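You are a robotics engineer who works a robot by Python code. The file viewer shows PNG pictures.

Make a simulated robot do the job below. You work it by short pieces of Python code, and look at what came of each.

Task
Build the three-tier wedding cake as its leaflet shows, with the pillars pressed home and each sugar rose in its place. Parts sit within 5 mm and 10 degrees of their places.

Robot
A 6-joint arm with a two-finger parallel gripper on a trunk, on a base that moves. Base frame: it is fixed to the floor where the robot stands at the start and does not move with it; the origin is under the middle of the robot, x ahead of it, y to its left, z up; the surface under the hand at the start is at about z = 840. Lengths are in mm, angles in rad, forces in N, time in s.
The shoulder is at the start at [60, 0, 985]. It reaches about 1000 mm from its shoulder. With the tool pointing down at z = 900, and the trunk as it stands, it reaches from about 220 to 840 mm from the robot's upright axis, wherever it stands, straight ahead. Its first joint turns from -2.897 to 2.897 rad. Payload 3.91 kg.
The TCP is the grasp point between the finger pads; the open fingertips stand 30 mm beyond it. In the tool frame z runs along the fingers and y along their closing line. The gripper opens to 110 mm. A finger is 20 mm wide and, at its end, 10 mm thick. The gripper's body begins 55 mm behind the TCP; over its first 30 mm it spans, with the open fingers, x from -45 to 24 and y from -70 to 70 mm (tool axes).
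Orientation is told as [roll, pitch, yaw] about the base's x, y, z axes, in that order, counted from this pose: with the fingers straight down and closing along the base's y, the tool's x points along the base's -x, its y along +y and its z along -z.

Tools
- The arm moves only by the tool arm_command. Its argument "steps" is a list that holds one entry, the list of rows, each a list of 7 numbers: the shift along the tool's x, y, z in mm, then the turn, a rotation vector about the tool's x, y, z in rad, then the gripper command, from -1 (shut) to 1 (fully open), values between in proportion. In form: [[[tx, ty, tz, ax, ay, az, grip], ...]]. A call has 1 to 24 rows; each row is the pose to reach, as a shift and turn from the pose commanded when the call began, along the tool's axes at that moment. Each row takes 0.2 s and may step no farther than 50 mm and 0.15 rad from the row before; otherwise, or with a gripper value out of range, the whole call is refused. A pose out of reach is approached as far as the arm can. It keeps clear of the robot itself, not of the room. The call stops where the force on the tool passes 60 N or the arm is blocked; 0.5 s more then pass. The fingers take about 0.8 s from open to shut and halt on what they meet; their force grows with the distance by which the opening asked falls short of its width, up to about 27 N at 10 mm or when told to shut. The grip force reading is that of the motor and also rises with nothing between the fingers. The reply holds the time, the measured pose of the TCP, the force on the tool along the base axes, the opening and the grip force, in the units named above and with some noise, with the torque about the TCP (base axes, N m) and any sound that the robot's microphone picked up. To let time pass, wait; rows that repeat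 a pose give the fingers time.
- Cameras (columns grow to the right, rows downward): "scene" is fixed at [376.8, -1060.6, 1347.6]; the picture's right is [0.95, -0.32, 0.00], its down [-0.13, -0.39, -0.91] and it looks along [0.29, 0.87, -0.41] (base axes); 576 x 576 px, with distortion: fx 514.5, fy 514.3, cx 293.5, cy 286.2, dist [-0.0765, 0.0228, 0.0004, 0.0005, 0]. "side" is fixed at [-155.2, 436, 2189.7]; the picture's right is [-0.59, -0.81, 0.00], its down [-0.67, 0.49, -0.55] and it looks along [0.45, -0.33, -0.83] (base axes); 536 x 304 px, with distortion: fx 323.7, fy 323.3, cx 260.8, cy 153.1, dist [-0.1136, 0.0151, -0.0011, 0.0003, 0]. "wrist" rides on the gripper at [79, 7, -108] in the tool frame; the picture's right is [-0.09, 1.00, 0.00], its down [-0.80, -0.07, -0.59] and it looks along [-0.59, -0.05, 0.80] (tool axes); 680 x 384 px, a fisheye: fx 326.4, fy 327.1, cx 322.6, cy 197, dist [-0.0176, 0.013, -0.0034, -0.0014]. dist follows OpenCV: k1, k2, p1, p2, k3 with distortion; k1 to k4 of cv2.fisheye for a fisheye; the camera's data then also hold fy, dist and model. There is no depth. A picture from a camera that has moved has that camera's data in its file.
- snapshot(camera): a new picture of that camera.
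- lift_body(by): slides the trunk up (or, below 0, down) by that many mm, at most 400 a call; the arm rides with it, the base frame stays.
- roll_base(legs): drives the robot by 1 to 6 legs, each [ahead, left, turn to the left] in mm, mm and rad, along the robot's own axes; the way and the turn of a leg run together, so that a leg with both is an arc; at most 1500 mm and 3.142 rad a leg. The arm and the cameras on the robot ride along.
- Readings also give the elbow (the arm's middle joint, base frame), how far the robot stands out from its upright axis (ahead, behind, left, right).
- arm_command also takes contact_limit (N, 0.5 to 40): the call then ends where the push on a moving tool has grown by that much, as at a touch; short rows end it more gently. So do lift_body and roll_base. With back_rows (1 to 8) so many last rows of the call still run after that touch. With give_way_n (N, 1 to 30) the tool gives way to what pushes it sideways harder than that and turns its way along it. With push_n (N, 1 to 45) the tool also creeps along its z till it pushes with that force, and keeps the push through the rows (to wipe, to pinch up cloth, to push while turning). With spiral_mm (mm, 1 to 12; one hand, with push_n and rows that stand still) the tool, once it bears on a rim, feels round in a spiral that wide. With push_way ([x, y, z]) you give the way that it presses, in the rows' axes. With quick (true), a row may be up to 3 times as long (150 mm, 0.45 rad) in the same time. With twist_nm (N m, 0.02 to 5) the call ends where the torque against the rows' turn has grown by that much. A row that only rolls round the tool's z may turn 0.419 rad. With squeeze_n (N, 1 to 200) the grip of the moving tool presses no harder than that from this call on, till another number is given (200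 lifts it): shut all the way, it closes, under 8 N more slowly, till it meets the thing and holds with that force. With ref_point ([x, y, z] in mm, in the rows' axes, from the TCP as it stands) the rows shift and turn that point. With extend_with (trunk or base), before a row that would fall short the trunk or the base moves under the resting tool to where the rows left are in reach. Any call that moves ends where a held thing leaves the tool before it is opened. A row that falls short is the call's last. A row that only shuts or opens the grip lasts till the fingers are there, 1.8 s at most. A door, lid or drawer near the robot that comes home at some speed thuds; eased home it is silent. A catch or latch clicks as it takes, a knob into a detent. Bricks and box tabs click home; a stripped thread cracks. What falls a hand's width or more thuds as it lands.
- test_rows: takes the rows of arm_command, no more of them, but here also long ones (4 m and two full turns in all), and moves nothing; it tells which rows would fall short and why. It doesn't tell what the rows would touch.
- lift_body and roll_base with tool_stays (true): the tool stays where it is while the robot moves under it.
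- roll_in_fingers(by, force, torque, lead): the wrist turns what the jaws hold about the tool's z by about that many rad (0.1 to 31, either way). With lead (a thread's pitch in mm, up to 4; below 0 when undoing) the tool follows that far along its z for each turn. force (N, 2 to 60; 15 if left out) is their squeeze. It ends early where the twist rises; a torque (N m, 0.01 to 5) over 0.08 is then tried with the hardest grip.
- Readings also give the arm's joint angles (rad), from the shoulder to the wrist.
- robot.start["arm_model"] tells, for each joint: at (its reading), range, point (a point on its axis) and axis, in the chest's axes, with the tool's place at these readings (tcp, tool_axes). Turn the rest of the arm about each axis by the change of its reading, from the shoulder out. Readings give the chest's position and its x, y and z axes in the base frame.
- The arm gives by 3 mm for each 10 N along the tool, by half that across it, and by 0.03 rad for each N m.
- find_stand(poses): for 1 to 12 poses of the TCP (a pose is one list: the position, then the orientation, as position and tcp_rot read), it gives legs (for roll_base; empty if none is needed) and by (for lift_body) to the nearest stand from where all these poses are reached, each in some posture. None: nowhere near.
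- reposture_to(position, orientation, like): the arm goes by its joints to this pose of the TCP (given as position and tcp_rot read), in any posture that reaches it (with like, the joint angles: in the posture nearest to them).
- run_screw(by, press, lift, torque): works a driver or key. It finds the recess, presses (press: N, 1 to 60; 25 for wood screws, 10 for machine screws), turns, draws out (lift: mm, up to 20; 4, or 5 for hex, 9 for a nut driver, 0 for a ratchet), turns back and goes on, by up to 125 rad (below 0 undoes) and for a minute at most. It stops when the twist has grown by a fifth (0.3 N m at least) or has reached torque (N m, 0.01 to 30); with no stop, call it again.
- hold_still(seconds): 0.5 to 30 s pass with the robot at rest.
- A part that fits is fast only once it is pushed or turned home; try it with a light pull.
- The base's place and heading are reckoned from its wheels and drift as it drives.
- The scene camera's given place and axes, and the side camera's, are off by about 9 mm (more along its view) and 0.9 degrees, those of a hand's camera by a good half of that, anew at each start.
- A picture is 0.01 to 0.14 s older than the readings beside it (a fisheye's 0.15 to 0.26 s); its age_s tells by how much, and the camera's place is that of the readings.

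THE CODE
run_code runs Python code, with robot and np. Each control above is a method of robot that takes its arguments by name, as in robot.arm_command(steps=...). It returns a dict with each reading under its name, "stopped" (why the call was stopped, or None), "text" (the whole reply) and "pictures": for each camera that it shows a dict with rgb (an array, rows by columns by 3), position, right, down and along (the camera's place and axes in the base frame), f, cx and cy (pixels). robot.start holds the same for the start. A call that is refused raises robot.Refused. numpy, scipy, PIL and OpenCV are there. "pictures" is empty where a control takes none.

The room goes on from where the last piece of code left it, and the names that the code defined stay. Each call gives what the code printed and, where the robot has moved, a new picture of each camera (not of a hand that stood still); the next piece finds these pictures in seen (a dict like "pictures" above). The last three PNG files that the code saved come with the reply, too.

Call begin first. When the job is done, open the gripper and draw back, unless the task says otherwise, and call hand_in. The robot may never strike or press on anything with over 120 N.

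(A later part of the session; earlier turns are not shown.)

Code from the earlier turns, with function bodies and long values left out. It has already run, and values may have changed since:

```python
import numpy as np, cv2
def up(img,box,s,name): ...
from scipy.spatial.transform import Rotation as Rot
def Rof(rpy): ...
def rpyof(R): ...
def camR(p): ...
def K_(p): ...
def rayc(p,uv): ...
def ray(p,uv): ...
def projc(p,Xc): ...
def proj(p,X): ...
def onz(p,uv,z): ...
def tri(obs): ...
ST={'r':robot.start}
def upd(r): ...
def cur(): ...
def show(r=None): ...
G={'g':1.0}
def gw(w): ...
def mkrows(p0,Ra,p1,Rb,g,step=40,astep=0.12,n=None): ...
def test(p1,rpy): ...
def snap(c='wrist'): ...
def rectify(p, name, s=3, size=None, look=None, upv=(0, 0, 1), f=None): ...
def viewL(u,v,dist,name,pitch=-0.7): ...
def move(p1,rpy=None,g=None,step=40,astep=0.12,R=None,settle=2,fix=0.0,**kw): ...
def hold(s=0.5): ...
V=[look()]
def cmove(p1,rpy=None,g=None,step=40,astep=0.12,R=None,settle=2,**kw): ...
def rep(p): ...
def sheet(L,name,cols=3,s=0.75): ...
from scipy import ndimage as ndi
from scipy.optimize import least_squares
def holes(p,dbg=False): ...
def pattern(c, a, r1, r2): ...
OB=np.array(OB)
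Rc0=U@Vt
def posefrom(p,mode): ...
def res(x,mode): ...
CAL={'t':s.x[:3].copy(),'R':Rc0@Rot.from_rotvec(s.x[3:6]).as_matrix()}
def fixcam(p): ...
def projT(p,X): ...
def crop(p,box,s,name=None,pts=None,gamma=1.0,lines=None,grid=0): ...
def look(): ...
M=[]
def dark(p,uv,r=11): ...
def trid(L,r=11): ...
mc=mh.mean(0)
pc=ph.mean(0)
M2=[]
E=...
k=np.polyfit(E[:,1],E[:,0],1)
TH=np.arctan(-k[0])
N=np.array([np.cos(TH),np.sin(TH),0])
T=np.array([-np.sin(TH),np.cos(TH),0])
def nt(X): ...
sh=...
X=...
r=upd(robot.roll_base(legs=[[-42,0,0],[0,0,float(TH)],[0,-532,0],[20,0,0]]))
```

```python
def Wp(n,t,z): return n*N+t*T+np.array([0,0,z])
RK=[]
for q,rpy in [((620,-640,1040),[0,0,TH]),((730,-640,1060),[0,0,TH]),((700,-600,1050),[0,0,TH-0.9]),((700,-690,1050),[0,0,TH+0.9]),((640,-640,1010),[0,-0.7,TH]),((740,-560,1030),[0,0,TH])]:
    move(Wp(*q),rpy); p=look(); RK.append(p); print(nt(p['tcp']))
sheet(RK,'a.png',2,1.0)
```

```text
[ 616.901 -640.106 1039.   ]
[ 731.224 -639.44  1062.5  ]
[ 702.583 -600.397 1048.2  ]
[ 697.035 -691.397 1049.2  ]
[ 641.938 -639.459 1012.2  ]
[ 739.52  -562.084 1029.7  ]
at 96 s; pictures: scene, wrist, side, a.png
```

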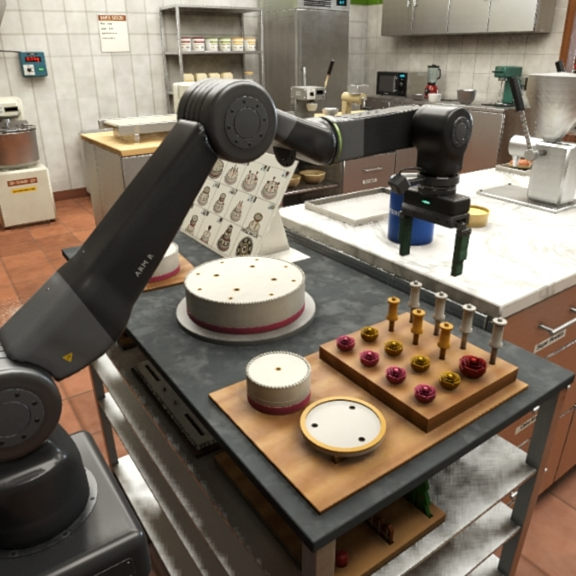

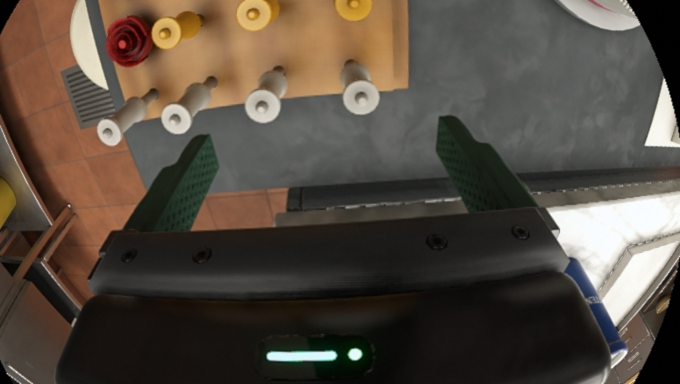

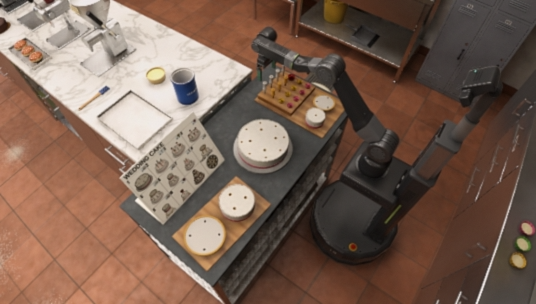

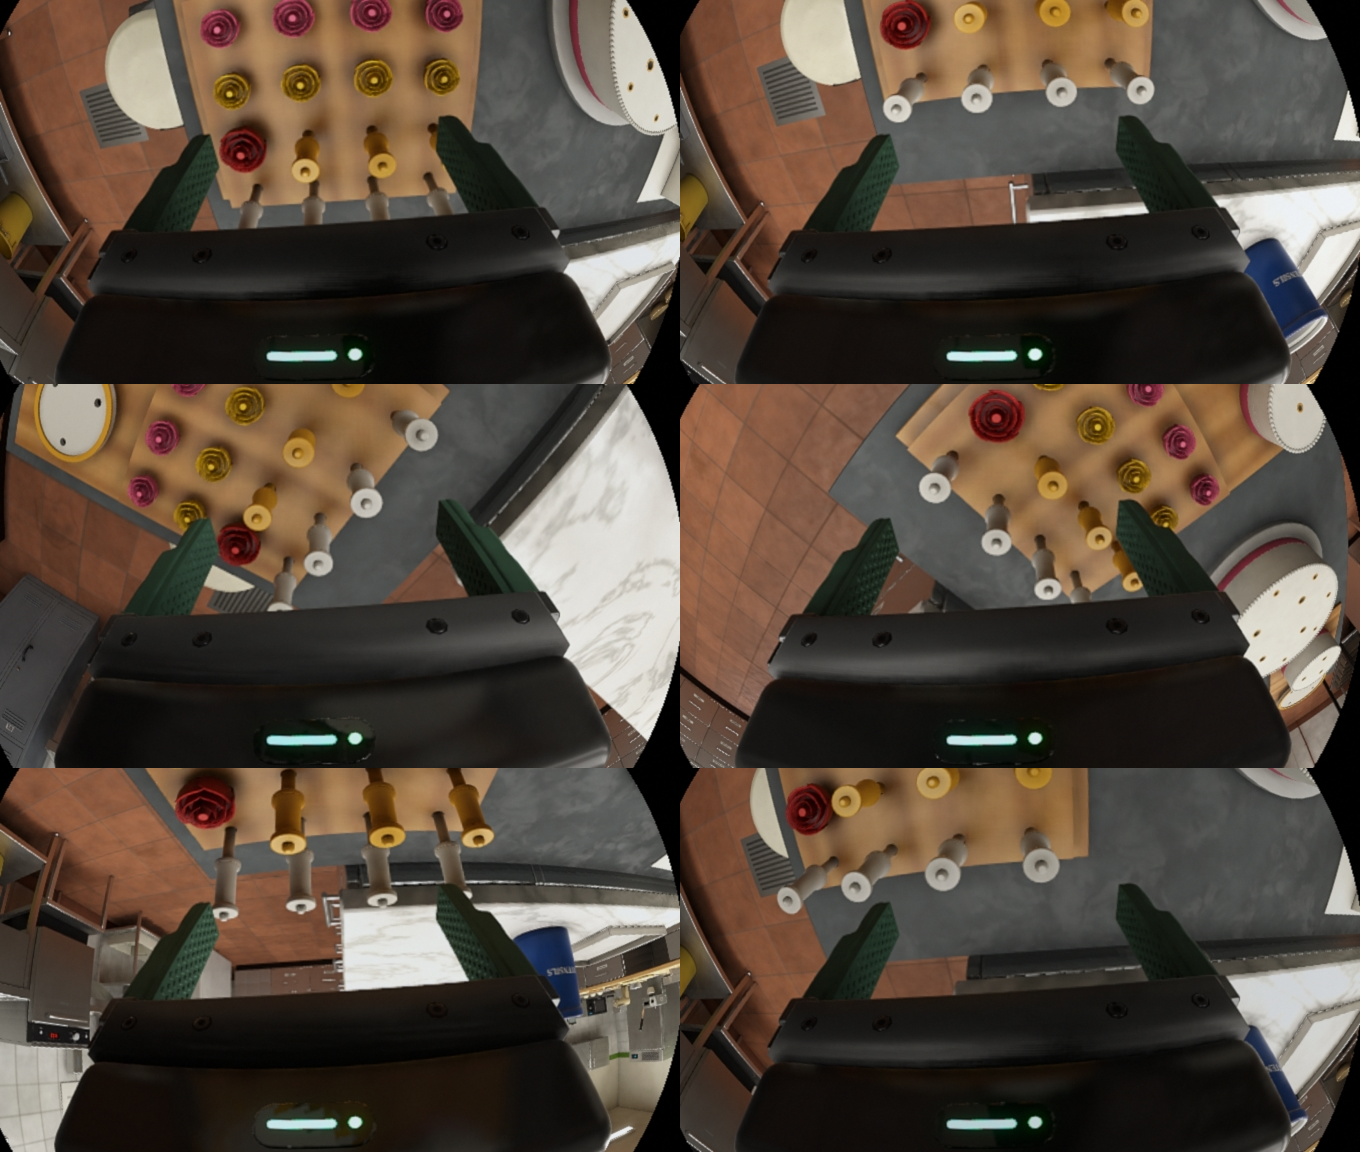

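```python
def disc(p,uv,r=22,thr=None):
    # centre of the bright cap
    x,y=int(uv[0]),int(uv[1]); y0=max(y-r,0); sub=p['rgb'][y0:y+r+1,x-r:x+r+1].astype(float)
    b=sub[...,2]; hi=np.percentile(b,90); m=b>(thr or hi*0.86)
    m=ndi.binary_fill_holes(ndi.binary_closing(m,iterations=2)); lab,n=ndi.label(m); 
    i=np.argmax(np.bincount(lab.ravel())[1:])+1; m=ndi.binary_opening(lab==i,iterations=3)
    cy,cx=ndi.center_of_mass(m); return np.array([cx+x-r,cy+y0]),np.sqrt(m.sum()/np.pi)
wl=[[(1,(460,91)),(2,(421,51)),(5,(361,97))],[(1,(381,92)),(2,(366,118)),(3,(367,204)),(4,(382,131)),(5,(263,106))],[(1,(297,98)),(2,(318,179)),(3,(316,158)),(4,(300,138)),(5,(177,119))],[(1,(217,108)),(3,(255,103)),(4,(226,145)),(5,(110,131))]]
WPIL=[]
for L in wl:
    o=[(RK[i],disc(RK[i],uv)[0]) for i,uv in L]; X,e=tri(o); WPIL.append(X)
    print(nt(X),e,[round(disc(RK[i],uv)[1]/326*np.linalg.norm(X-RK[i]['position']),1) for i,uv in L])
crop(RK[4],(160,0,520,170),4,'a.png',gamma=0.7,grid=20);
crop(RK[0],(190,0,480,230),4,'b.png',gamma=0.8,grid=20);
crop(seen['scene'],(290,270,530,470),5,'c.png',gamma=0.8,grid=20);
```

```text
[ 736.616 -538.808  953.601] [array([-0.1, -0.6]), array([0.6, 1.1]), array([ 0.6, -0.6])] [np.float64(10.1), np.float64(10.5), np.float64(10.4)]
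[ 734.282 -599.455  962.312] [array([ 1.4, -0.1]), array([-1.2,  4.8]), array([2.1, 5. ]), array([ 0.5, -6.7]), array([-3.4,  0.8])] [np.float64(9.9), np.float64(9.7), np.float64(9.0), np.float64(7.8), np.float64(9.7)]
[ 736.449 -658.913  954.479] [array([ 0., -1.]), array([0.3, 1.3]), array([-0.7,  0.6]), array([ 0.6, -0.5]), array([-0. , -0.9])] [np.float64(10.2), np.float64(9.6), np.float64(9.7), np.float64(7.1), np.float64(9.8)]
[ 736.782 -718.608  954.853] [array([-0.1, -0.6]), array([-0.7,  1.2]), array([-0.2, -0.2]), array([-0.1, -0.3])] [np.float64(10.0), np.float64(10.1), np.float64(7.1), np.float64(9.3)]
at 96 s; pictures: a.png, b.png, c.png
```

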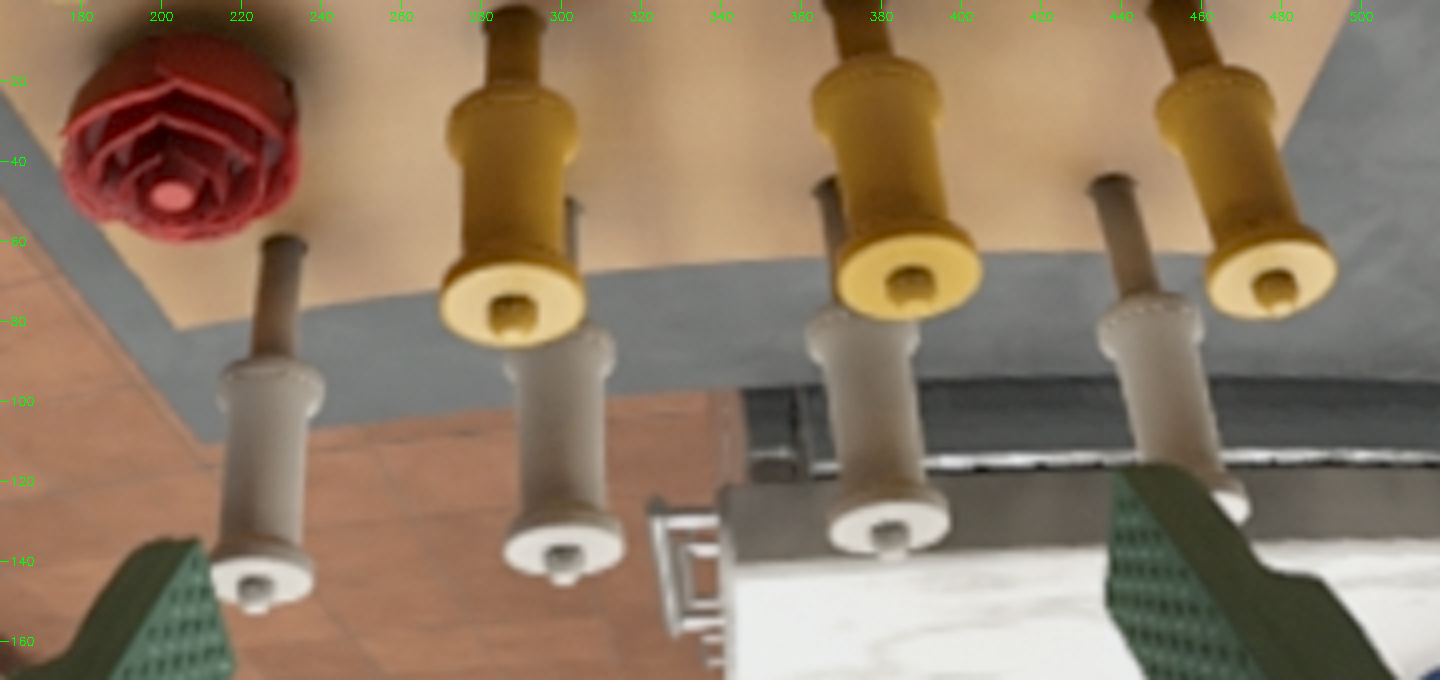

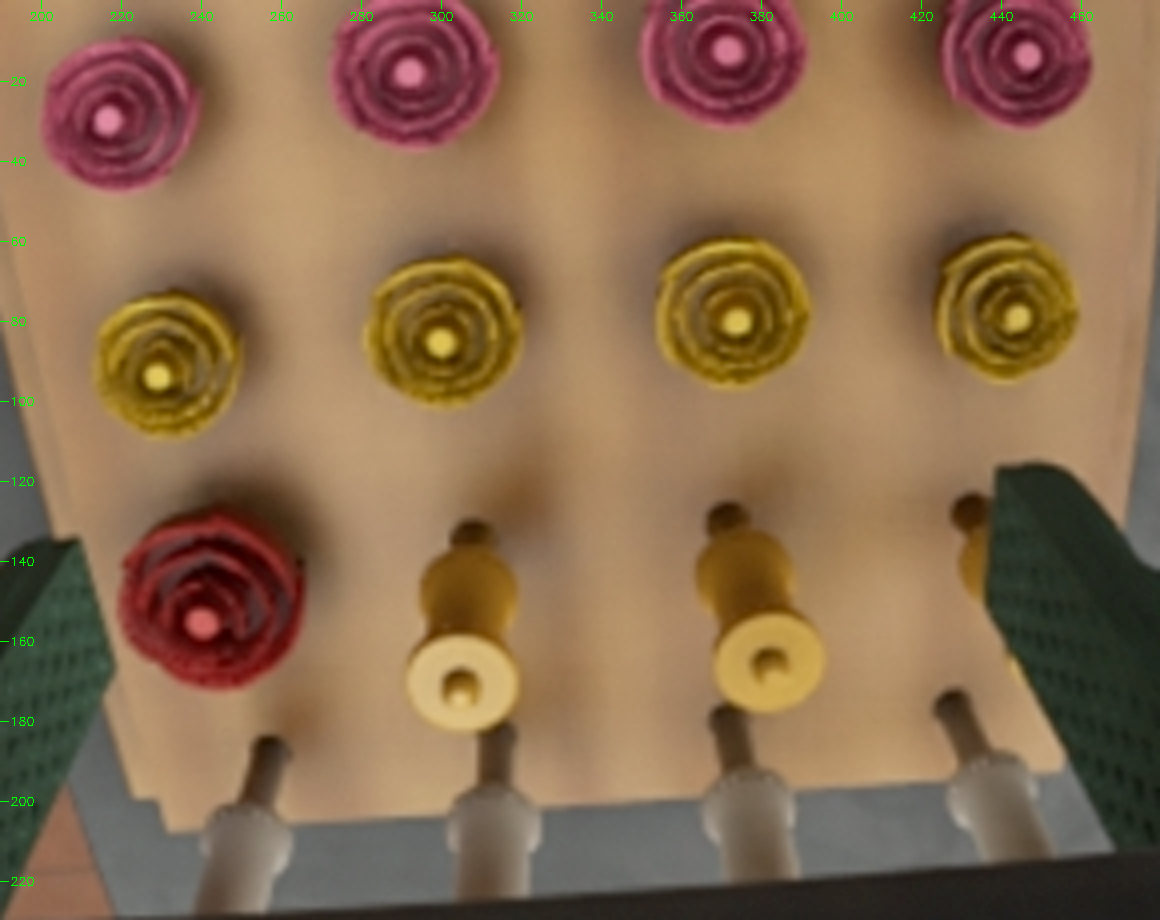

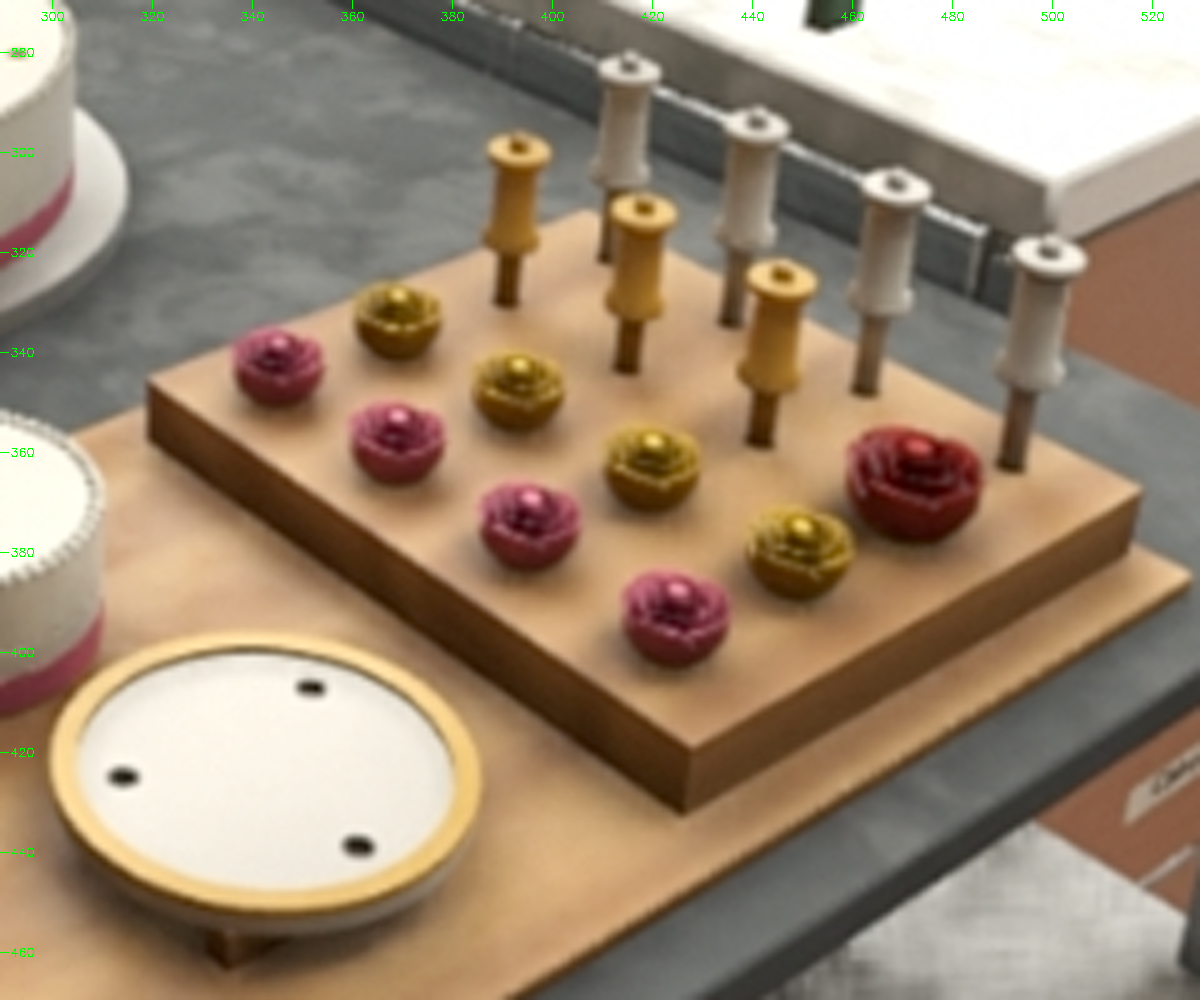

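```python
def onaxis(p,uv,X):
    d=ray(p,uv)[0]; o=p['position']; s=((X[:2]-o[:2])@d[:2])/(d[:2]@d[:2]); Y=o+s*d; return round(Y[2],1),round(np.linalg.norm(Y[:2]-X[:2]),1)
WPIL[1]=(WPIL[0]+WPIL[2])/2
p=RK[4]; X=WPIL[3]
for nm,uv in [('hole',(231,62)),('foot wide',(227.5,98)),('foot L',(214,98)),('cap',(225,144.5)),('capR',(238,144.5)),('peg top',(223.5,151)),('shaftL',(215.5,120)),('shaftR',(236.5,120)),('spikeL',(223.5,80)),('spikeR',(234.5,80))]: print(nm,onaxis(p,uv,X))
def blob(p,uv,r=5):
    x,y=int(round(uv[0])),int(round(uv[1])); y0=max(y-r,0); sub=p['rgb'][y0:y+r+1,x-r:x+r+1].astype(float).sum(2)
    w=np.clip(sub-(sub.max()+np.percentile(sub,30))/2,0,None); lab,n=ndi.label(w>0); w=w*(lab==lab.ravel()[w.argmax()])
    cy,cx=ndi.center_of_mass(w); return np.array([cx+x-r,cy+y0])
print('roses')
for L in [[(0,(216.5,29.5)),(2,(142,106)),(3,(355,0))][:2],[(0,(292,18)),(2,(160,53)),(3,(466,6))],[(0,(372,12.5)),(3,(502,58))],[(0,(446.5,14)),(3,(528,108))],[(0,(300,85)),(2,(212,81)),(3,(417,42))],[(0,(374,79.5)),(2,(245,22)),(3,(455,93))],[(0,(240,155)),(1,(222,24)),(2,(237,166)),(3,(316,34)),(4,(202,49)),(5,(121,45))]]:
    X,e=tri([(RK[i],blob(RK[i],uv)) for i,uv in L]); print(nt(X),e)
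print('gold')
GP=[]
for L in [[(0,(305.5,170.5)),(4,(288,75.5)),(3,(372,101)),(2,(257,133))],[(0,(382,165)),(4,(387,69)),(3,(419,154)),(2,(297,68))],[(4,(477.5,69)),(1,(455,13))]]:
    X,e=tri([(RK[i],uv) for i,uv in L]); print(nt(X),e); GP.append(X)
print('rack',[nt(tri(o)[0]) for o in ([(RK[0],(231,207.5)),(RK[4],(204,82))],[(RK[0],(231,207.5)),(RK[3],(231,59))])])
```

```text
hole (np.float64(875.3), np.float64(0.3))
foot wide (np.float64(912.7), np.float64(0.4))
foot L (np.float64(913.6), np.float64(11.6))
cap (np.float64(954.3), np.float64(0.2))
capR (np.float64(954.0), np.float64(10.3))
peg top (np.float64(959.7), np.float64(0.7))
shaftL (np.float64(933.6), np.float64(8.7))
shaftR (np.float64(932.8), np.float64(8.2))
spikeL (np.float64(895.1), np.float64(5.2))
spikeR (np.float64(894.4), np.float64(4.2))
roses
[ 568.278 -718.655  896.219] [array([ 0.4, -0.4]), array([0. , 0.4])]
[ 567.994 -659.187  895.927] [array([ 0.3, -0.4]), array([-0.1,  0.4]), array([-0.2,  0.2])]
[ 567.966 -599.846  896.844] [array([-0., -0.]), array([-0.,  0.])]
[ 567.732 -540.475  897.288] [array([0., 0.]), array([ 0., -0.])]
[ 623.817 -659.05   895.441] [array([ 0.3, -0.3]), array([-0. ,  0.3]), array([-0.1,  0. ])]
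[ 623.595 -599.2    895.567] [array([ 0.5, -0.2]), array([-0.1,  0.4]), array([-0.1, -0.1])]
[ 680.492 -719.082  903.11 ] [array([-0.3,  0.9]), array([-0.1, -1.1]), array([0.4, 1. ]), array([-0.6,  0.4]), array([ 0.7, -0.9]), array([ 0.3, -1. ])]
gold
[ 679.812 -658.856  937.22 ] [array([-0.4,  0.4]), array([ 0.6, -1.1]), array([0.4, 0.3]), array([-0.1,  0.7])]
[ 679.094 -599.304  937.899] [array([0.3, 0.6]), array([ 0.6, -1. ]), array([ 0.2, -0.1]), array([-0.3,  0.9])]
[ 681.135 -538.987  936.627] [array([-0.2, -0. ]), array([ 0.1, -0. ])]
rack [array([ 756.58 , -752.52 ,  877.748]), array([ 751.812, -752.486,  881.239])]
at 96 s; pictures: none, as the robot has not moved
```

```python
V2=[]
move(Wp(640,-480,1070),[0,0,TH])
for q,rpy in [((533,-261,1060),[0,0,TH]),((480,-261,1010),[0,0,TH]),((570,-290,1010),[0,0,TH]),((533,-300,1030),[0,0,TH+0.8]),((533,-250,1030),[0,0,TH-0.8]),((520,-300,1030),[0,0,TH+1.5]),((520,-230,1030),[0,0,TH-1.5])]:
    move(Wp(*q),rpy); p=look(); V2.append(p)
def match(Vs,X0,z,tol=14):
    OB=[]
    for i,p in enumerate(Vs):
        h=holes(p)
        if not len(h): continue
        X=onz(p,h[:,:2],z)
        for hh,x in zip(h,X):
            d=np.linalg.norm(X0-x,axis=1); j=d.argmin()
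            if d[j]<tol: OB.append((i,j,hh[0],hh[1]))
    return np.array(OB)
OB2=match(V2,pattern([586.6,-90,919],1.084,61.6,102.5),919); print(len(OB2))
FT=np.array([(209.7,134.3),(218.5,166),(438.7,116.3),(435.8,150.5)])
def res2(x,wf):
    Rc=Rc0@Rot.from_rotvec(x[3:6]).as_matrix(); out=[]
    for Vs,O,c in((V,OB,[x[6],x[7],x[8],x[9]]),(V2,OB2,[x[12],x[13],x[8],x[14]])):
        Xs=pattern(c[:3],c[3],x[10],x[11])
        for i,p in enumerate(Vs):
            o=O[O[:,0]==i]; t,R=p['tcp'],p['R']
            out.append(projc(p,(Xs[o[:,1].astype(int)]-(t+R@x[:3]))@(R@Rc))-o[:,2:])
    hw,hg=x[15],x[16]
    out.append(wf*(projc(V[0],(np.array([[hw,-hg,30],[-hw,-hg,30],[hw,hg,30],[-hw,hg,30]])-x[:3])@Rc)-FT))
    return np.r_[np.concatenate(out).ravel(),(hw-10)*.1,(hg-55)*.1]
for wf in (0.001,2):
    s=least_squares(res2,np.r_[CAL['t'],0,0,0,586.6,-90,919,1.084,61.6,102.5,586.6,-90,1.084,10,55],args=(wf,),loss='soft_l1')
    print(s.x,np.sqrt(np.mean(s.fun**2)),s.fun[-10:-2]/wf)
```

```text
57
[  70.851    4.836 -110.918   -0.01     0.004   -0.005  586.672  -90.191  918.285    1.086   61.894  102.915  586.853  -83.016    1.083    9.999   55.002] 0.5733763270605349 [ 1.842 -3.091  2.398 -0.557 -1.935 -1.978 -2.394 -0.14 ]
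[  71.573    5.033 -110.417   -0.011    0.003   -0.004  586.698  -90.227  917.327    1.085   62.085  103.215  586.813  -82.979    1.082    9.413   56.149] 0.5819604504119784 [-0.104 -0.429  0.083 -0.066  0.197  0.196 -0.182 -0.172]
at 122 s; pictures: scene, wrist, side
```

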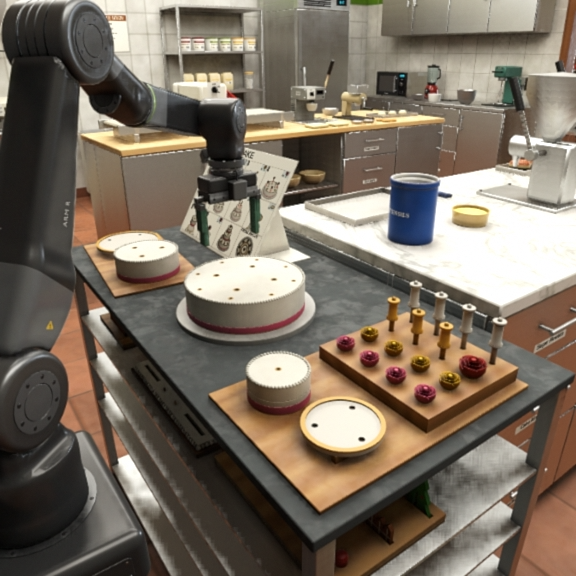

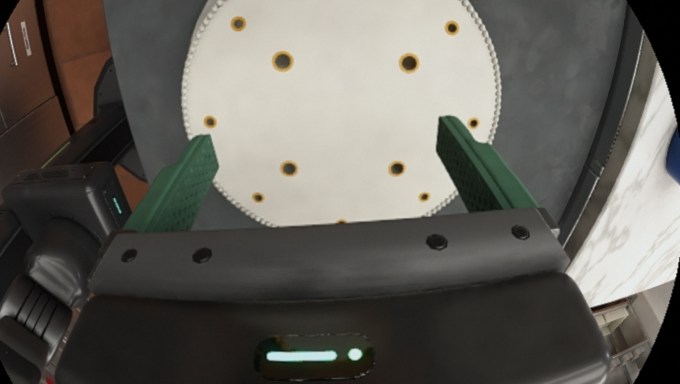

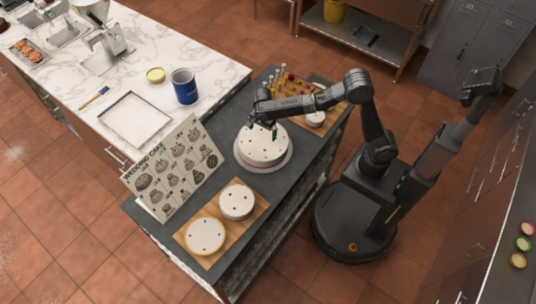

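```python
CAL={'t':s.x[:3].copy(),'R':Rc0@Rot.from_rotvec(s.x[3:6]).as_matrix()}
for L in (V,V2,M,M2,RK):
    for p in L: fixcam(p)
CK={'c':np.array([s.x[12],s.x[13],917.6]),'a':s.x[14],'r1':62.05,'r2':103.1}
def HP(): return pattern(CK['c'],CK['a'],CK['r1'],CK['r2'])
print(nt(HP()))
WPIL=[]
for L in wl:
    o=[(RK[i],disc(RK[i],uv)[0]) for i,uv in L if i!=4]; X,e=tri(o); WPIL.append(X); print(nt(X),e)
def grip(w=None,g=None,**kw):
    G['g']=gw(w) if w is not None else g
    r=upd(robot.arm_command(steps=[[[0,0,0,0,0,0,float(G['g'])]]],**kw)); return r
def inT(X,p=None):
    t,R=(p['tcp'],p['R']) if p else cur(); return (np.asarray(X)-t)@R
def circ(X,r,n=40):
    a=np.linspace(0,2*np.pi,n); return np.asarray(X)+np.c_[r*np.cos(a),r*np.sin(a),0*a]
move(Wp(600,-400,1060),[0,0,TH],g=gw(46))
X=WPIL[0]
move([X[0],X[1],1010],[0,0,TH],fix=0.6); show()
p=look()
crop(p,(240,40,420,200),5,'a.png',lines=[proj(p,circ(X,10.5))],gamma=0.8,grid=20);
```

```text
[[ 579.361 -210.961  917.6  ]
 [ 491.611 -210.389  917.6  ]
 [ 491.039 -298.139  917.6  ]
 [ 578.789 -298.711  917.6  ]
 [ 608.576 -182.124  917.6  ]
 [ 535.872 -151.452  917.6  ]
 [ 462.774 -181.174  917.6  ]
 [ 432.102 -253.878  917.6  ]
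 [ 461.823 -326.976  917.6  ]
 [ 534.527 -357.648  917.6  ]
 [ 607.625 -327.927  917.6  ]
 [ 638.298 -255.222  917.6  ]]
[ 736.077 -538.644  952.18 ] [array([-0.2, -0.6]), array([0.3, 1.6]), array([ 1.4, -0.6])]
[ 736.004 -599.1    953.043] [array([ 0.3, -0.8]), array([0.2, 1.6]), array([-0.2, -0.1]), array([ 1.1, -0.7])]
[ 736.204 -659.295  952.938] [array([ 0.2, -0.8]), array([0.3, 1.4]), array([-0.2,  0. ]), array([ 0.8, -0.8])]
[ 736.535 -719.487  953.395] [array([-0.3, -0.4]), array([-0.4,  0.6]), array([ 0.2, -0.2])]
t 129.4 pos [863.9, -293.0, 1010.5] rot [0.001, 0.001, 0.296] F [-0.3, -0.3, -0.4] T [0.0, 0.02, -0.01] w 45.7 gf 0.0 stop None
at 130 s; pictures: scene, wrist, side, a.png
```

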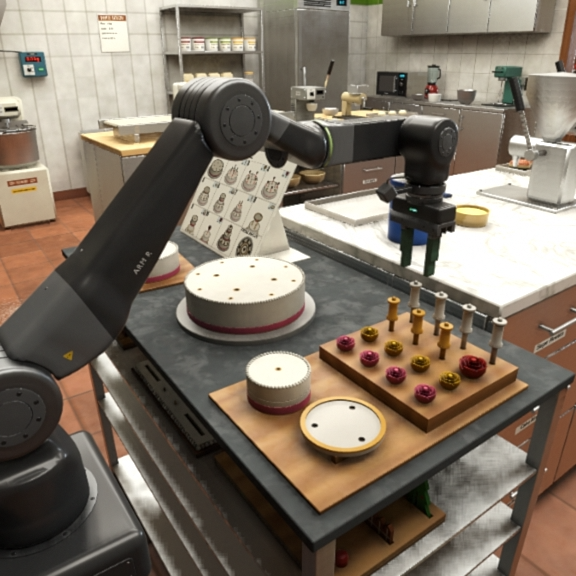

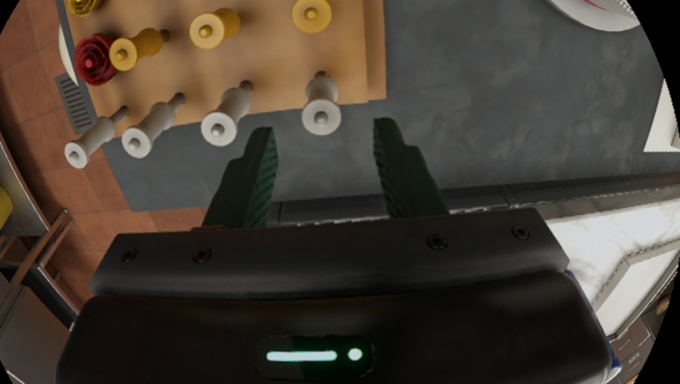

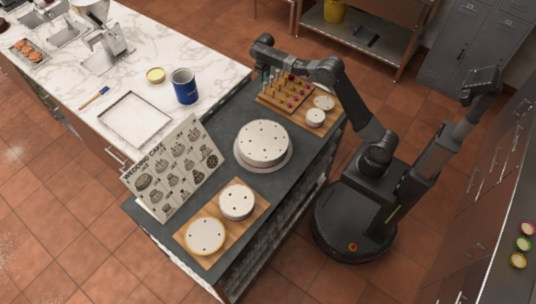

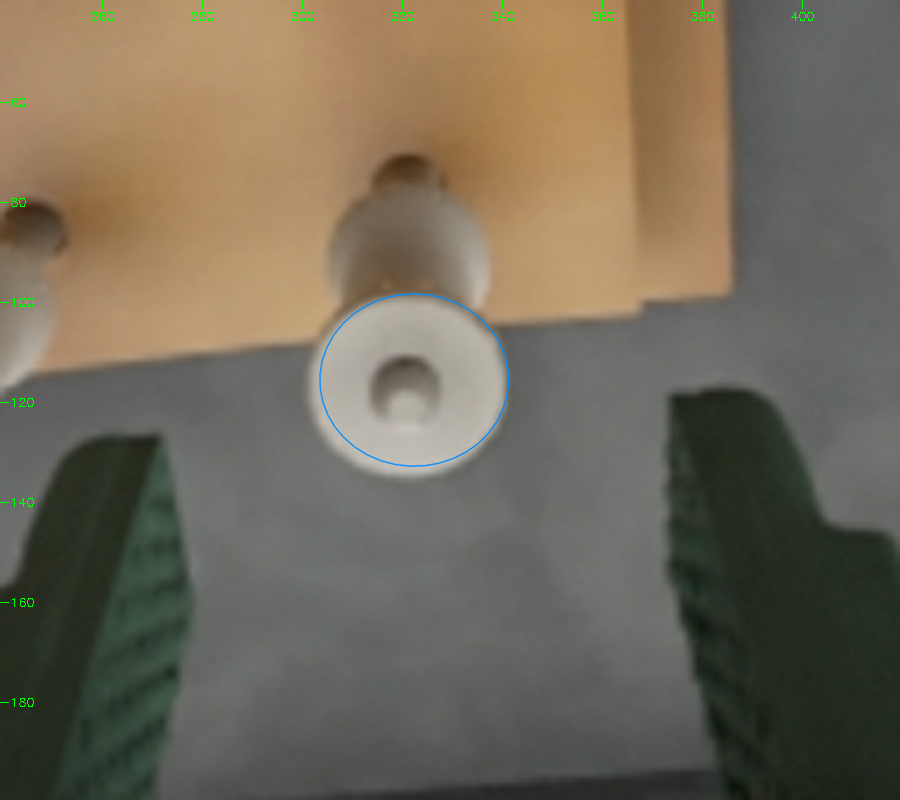

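```python
c,rad=disc(p,(321,116),24); X=onz(p,c,953)[0]; print(nt(X),rad)
move([X[0],X[1],941.5],[0,0,TH],step=20,fix=0.5); show()
p=look()
crop(p,(230,40,430,230),5,'a.png',lines=[proj(p,circ(X,11)),proj(p,circ([X[0],X[1],911.5],11)),proj(p,circ([X[0],X[1],875],5))],gamma=0.8,grid=20);
crop(seen['scene'] if 0 else snap('scene'),(380,240,460,340),9,'b.png',gamma=0.8);
```

```text
[ 736.477 -539.39   953.   ] 18.150777729899712
t 133.3 pos [865.5, -293.6, 941.5] rot [-0.004, -0.003, 0.306] F [0.1, 0.6, -0.5] T [0.02, -0.02, -0.01] w 45.7 gf 0.0 stop None
at 134 s; pictures: scene, wrist, side, a.png, b.png
```

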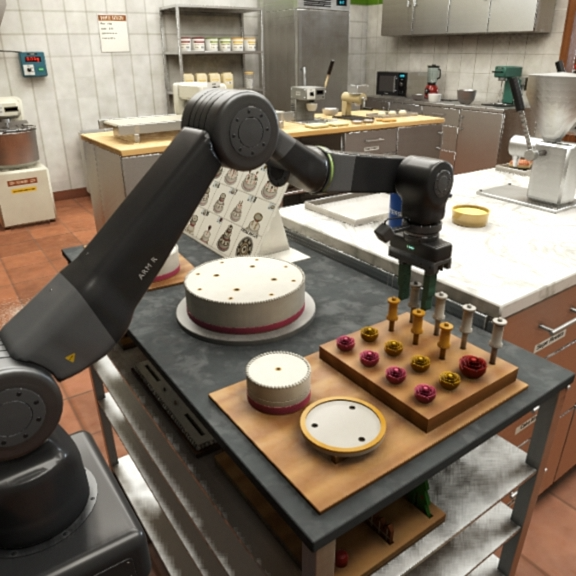

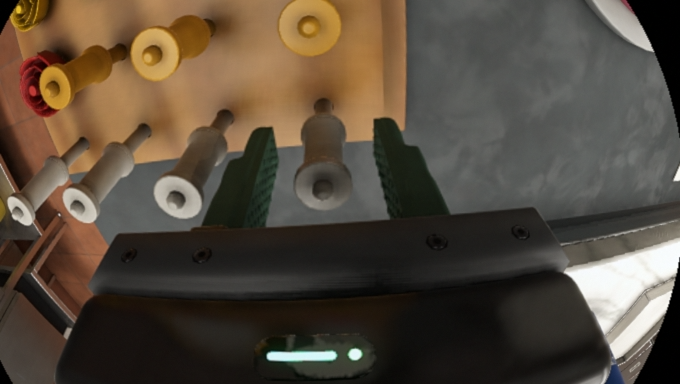

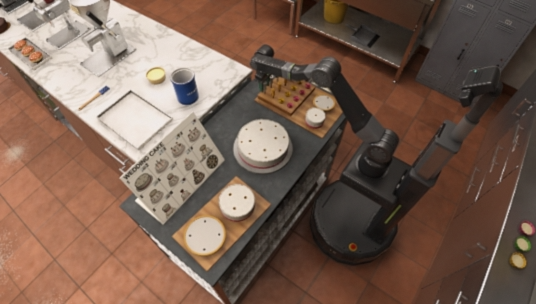

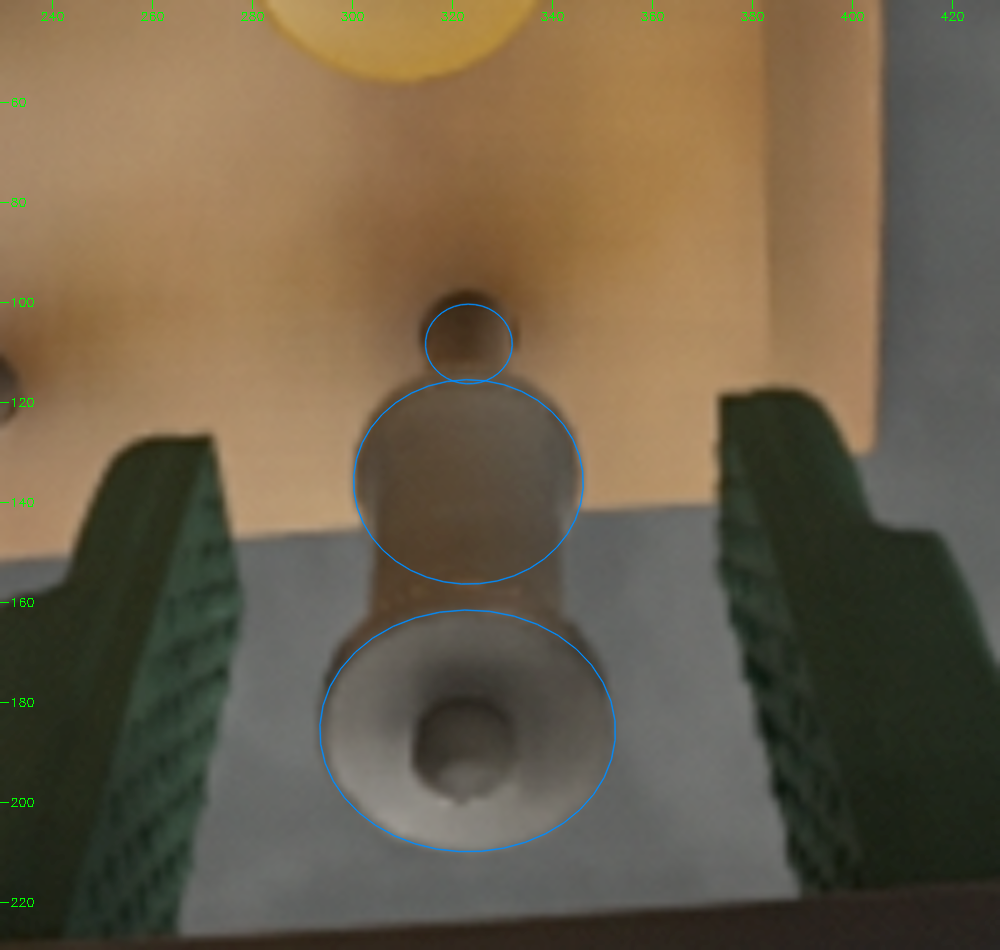

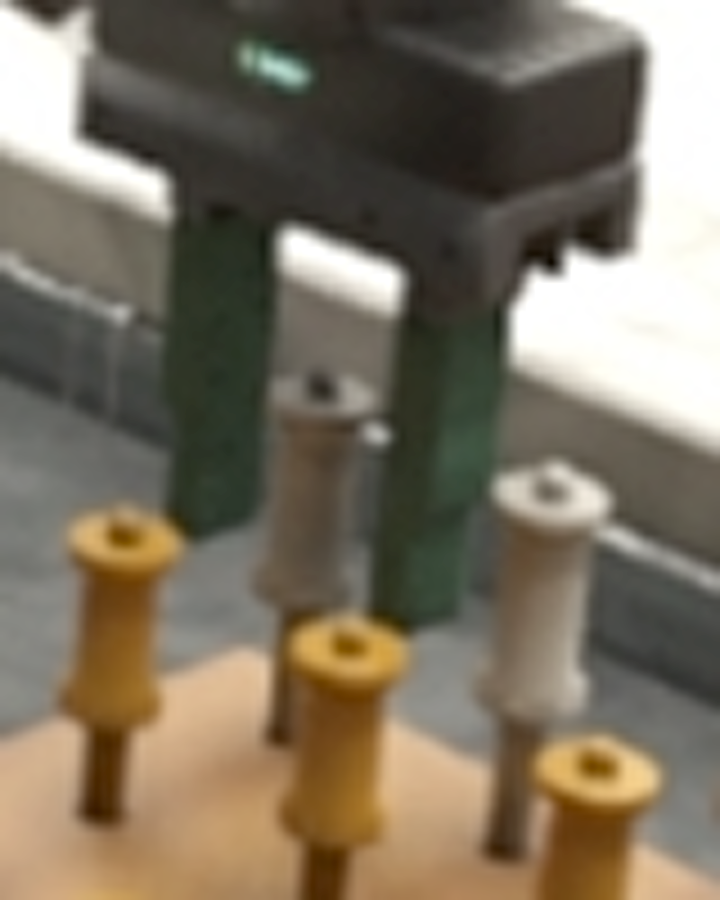

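```python
def rel(d,n=None,step=20,settle=2,**kw):
    p0,Ra=cur(); rows=mkrows(p0,Ra,p0+np.asarray(d,float),Ra,G['g'],step,n=n); rows+=[rows[-1]]*settle
    r=upd(robot.arm_command(steps=[rows],**kw))
    if r['stopped']: print('STOPPED',r['stopped'])
    return r
def snd(r=None):
    r=r or ST['r']; base=set(robot.start.keys())
    ex={k:v for k,v in r.items() if k not in base}
    if ex: print('   extra',ex)
rel([0,0,-1]); show()
grip(g=-1); show(); hold(); show(); snd()
rel([0,0,10],step=5); show(); snd()
rel([0,0,70],step=15); show(); snd()
p=look(); show()
crop(p,(260,40,390,230),6,'a.png',gamma=0.7,grid=10,pts=projT(p,[[0,0,z] for z in (-12,30,60,70,80,90,100)]));
crop(snap('scene'),(380,200,460,340),7,'b.png',gamma=0.8);
```

```text
t 134.5 pos [866.0, -293.0, 939.8] rot [-0.004, -0.003, 0.306] F [0.7, 0.9, -1.2] T [-0.01, 0.01, -0.01] w 45.7 gf 0.1 stop None
t 135.8 pos [866.2, -293.3, 940.0] rot [0.003, -0.004, 0.3] F [0.2, -0.7, -0.2] T [0.01, 0.01, 0.01] w 21.2 gf 26.6 stop None
t 136.3 pos [866.3, -293.3, 940.0] rot [0.003, -0.004, 0.3] F [-0.4, -0.3, 0.8] T [0.01, 0.03, 0.01] w 21.2 gf 26.7 stop None
   extra {'mean force': [-0.2, -0.46, -0.23]}
t 137.2 pos [864.5, -294.1, 951.3] rot [0.003, -0.005, 0.3] F [0.8, -0.3, 0.4] T [0.02, -0.09, 0.01] w 21.2 gf 26.7 stop None
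   extra {'mean force': [0.86, 0.43, -0.13], "joints allow a turn about the tool's z of": [2.793, -2.967]}
t 138.8 pos [866.1, -293.8, 1021.1] rot [0.003, -0.004, 0.3] F [0.5, -0.1, 0.3] T [0.01, 0.0, -0.02] w 21.2 gf 27.2 stop None
   extra {'mean force': [0.07, 0.18, 0.08], "joints allow a turn about the tool's z of": [2.793, -2.967]}
t 139.3 pos [866.1, -293.8, 1021.1] rot [0.003, -0.004, 0.3] F [-0.5, -0.5, 0.4] T [0.0, -0.01, 0.02] w 21.1 gf 27.3 stop None
at 139 s; pictures: scene, wrist, side, a.png, b.png
```

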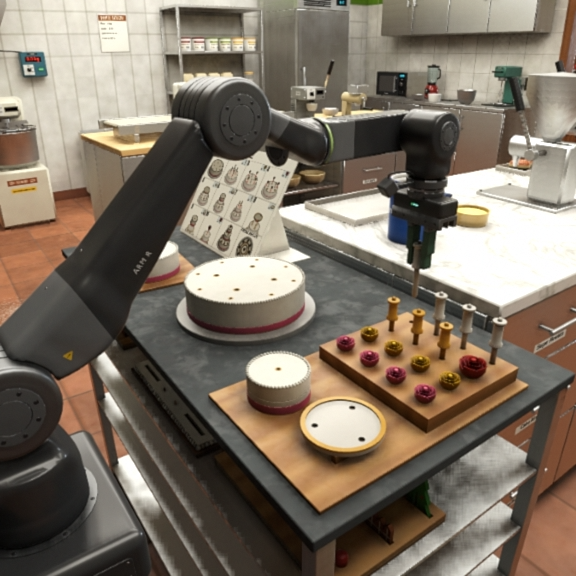

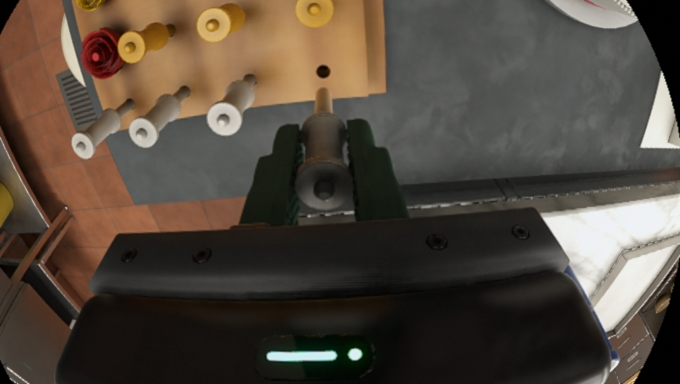

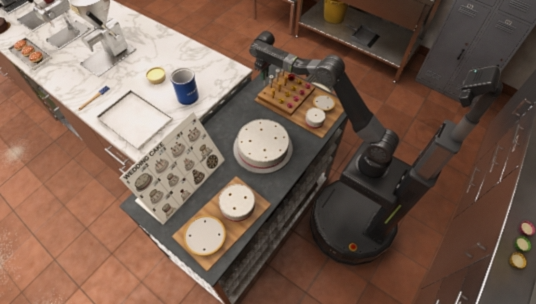

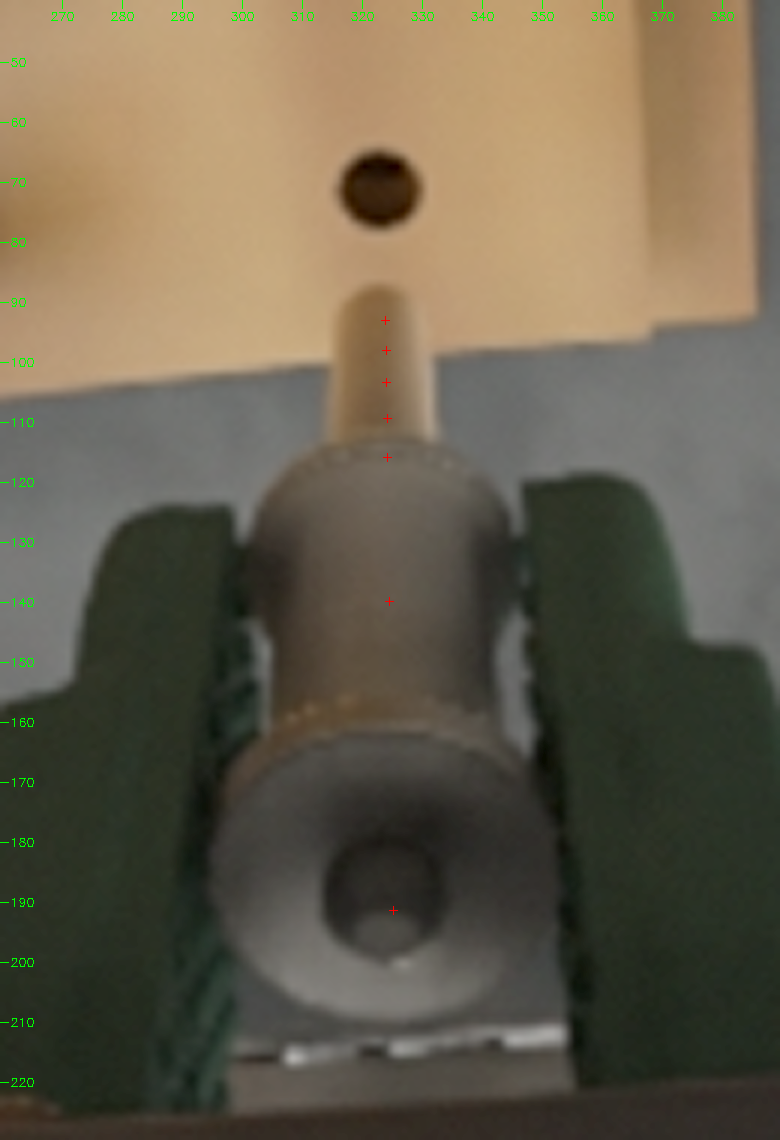

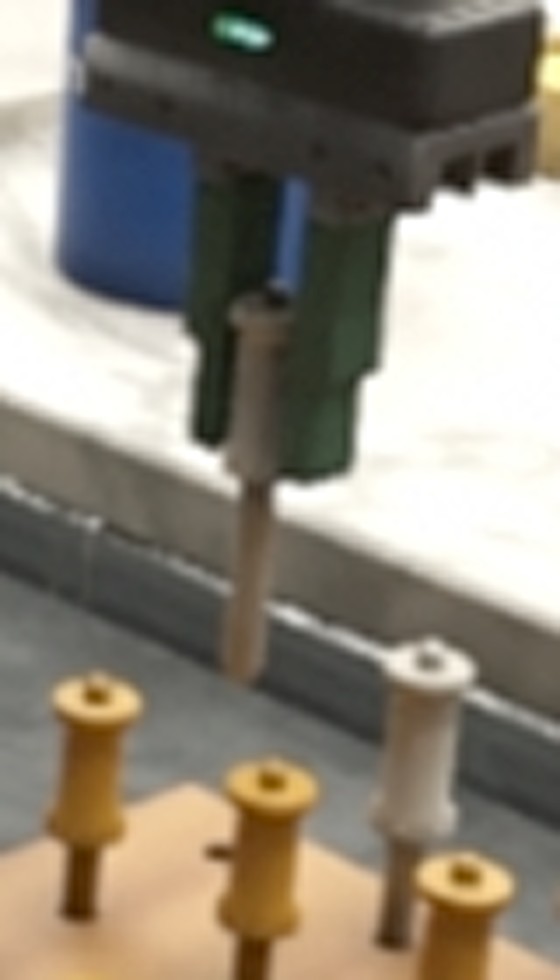

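```python
H=HP()
move(Wp(680,-440,1075),[0,0,TH])
move([H[0][0],H[0][1],1035],[0,0,TH]); show()
for d in [(1,0,0),(1,0,0),(1,0,0),(-1,0,0),(-1,0,0),(-1,0,0),(0,1,0),(0,1,0),(0,-1,0),(0,-1,0),(0,0,-1),(0,0,-1),(0,0,1),(0,0,1),(0,0,0),(0,0,0)]:
    a=cur(); rel(d); b=cur(); print(d,b[0]-a[0],ST['r']['tcp_rot'])
p=look()
def tcirc(p,x,y,z,r): return projT(p,circ([x,y,z],r))
crop(p,(280,50,370,220),7,'a.png',gamma=0.8,grid=10,lines=[tcirc(p,2.4,0,-13,11),tcirc(p,2.4,0,30,11),tcirc(p,2.4,0,86,4.75),tcirc(p,2.4,0,89,3),proj(p,circ(H[0],5))]);
```

```text
t 143.3 pos [616.2, -30.4, 1037.4] rot [-0.005, 0.002, 0.309] F [0.2, 0.4, -0.6] T [0.01, 0.02, 0.01] w 21.1 gf 27.5 stop None
(1, 0, 0) [ 0.4  0.4 -0.1] [-0.005, 0.002, 0.309]
(1, 0, 0) [ 1.3 -1.  -0.4] [-0.005, 0.002, 0.309]
(1, 0, 0) [0.2 1.  0.2] [-0.005, 0.002, 0.309]
(-1, 0, 0) [-0.3 -1.1  0.6] [-0.005, 0.002, 0.309]
(-1, 0, 0) [-0.9  0.4  0.2] [-0.005, 0.002, 0.309]
(-1, 0, 0) [-0.9  0.6  0.4] [-0.005, 0.002, 0.309]
(0, 1, 0) [-0.6  1.2  0.1] [-0.005, 0.002, 0.309]
(0, 1, 0) [0.9 0.5 1. ] [-0.005, 0.002, 0.309]
(0, -1, 0) [-0.4 -1.9 -2.5] [-0.005, 0.002, 0.309]
(0, -1, 0) [-1.1  1.7  1.2] [-0.005, 0.002, 0.309]
(0, 0, -1) [-0.3 -0.3 -2.8] [-0.005, 0.002, 0.309]
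(0, 0, -1) [-0.1 -1.2  0.2] [-0.005, 0.002, 0.309]
(0, 0, 1) [ 0.7 -0.5  1.7] [-0.005, 0.002, 0.309]
(0, 0, 1) [-0.2  1.3  0.8] [-0.005, 0.002, 0.309]
(0, 0, 0) [ 0.   0.  -0.1] [-0.005, 0.002, 0.309]
(0, 0, 0) [0.  0.  0.1] [-0.005, 0.002, 0.309]
at 155 s; pictures: scene, wrist, side, a.png
```

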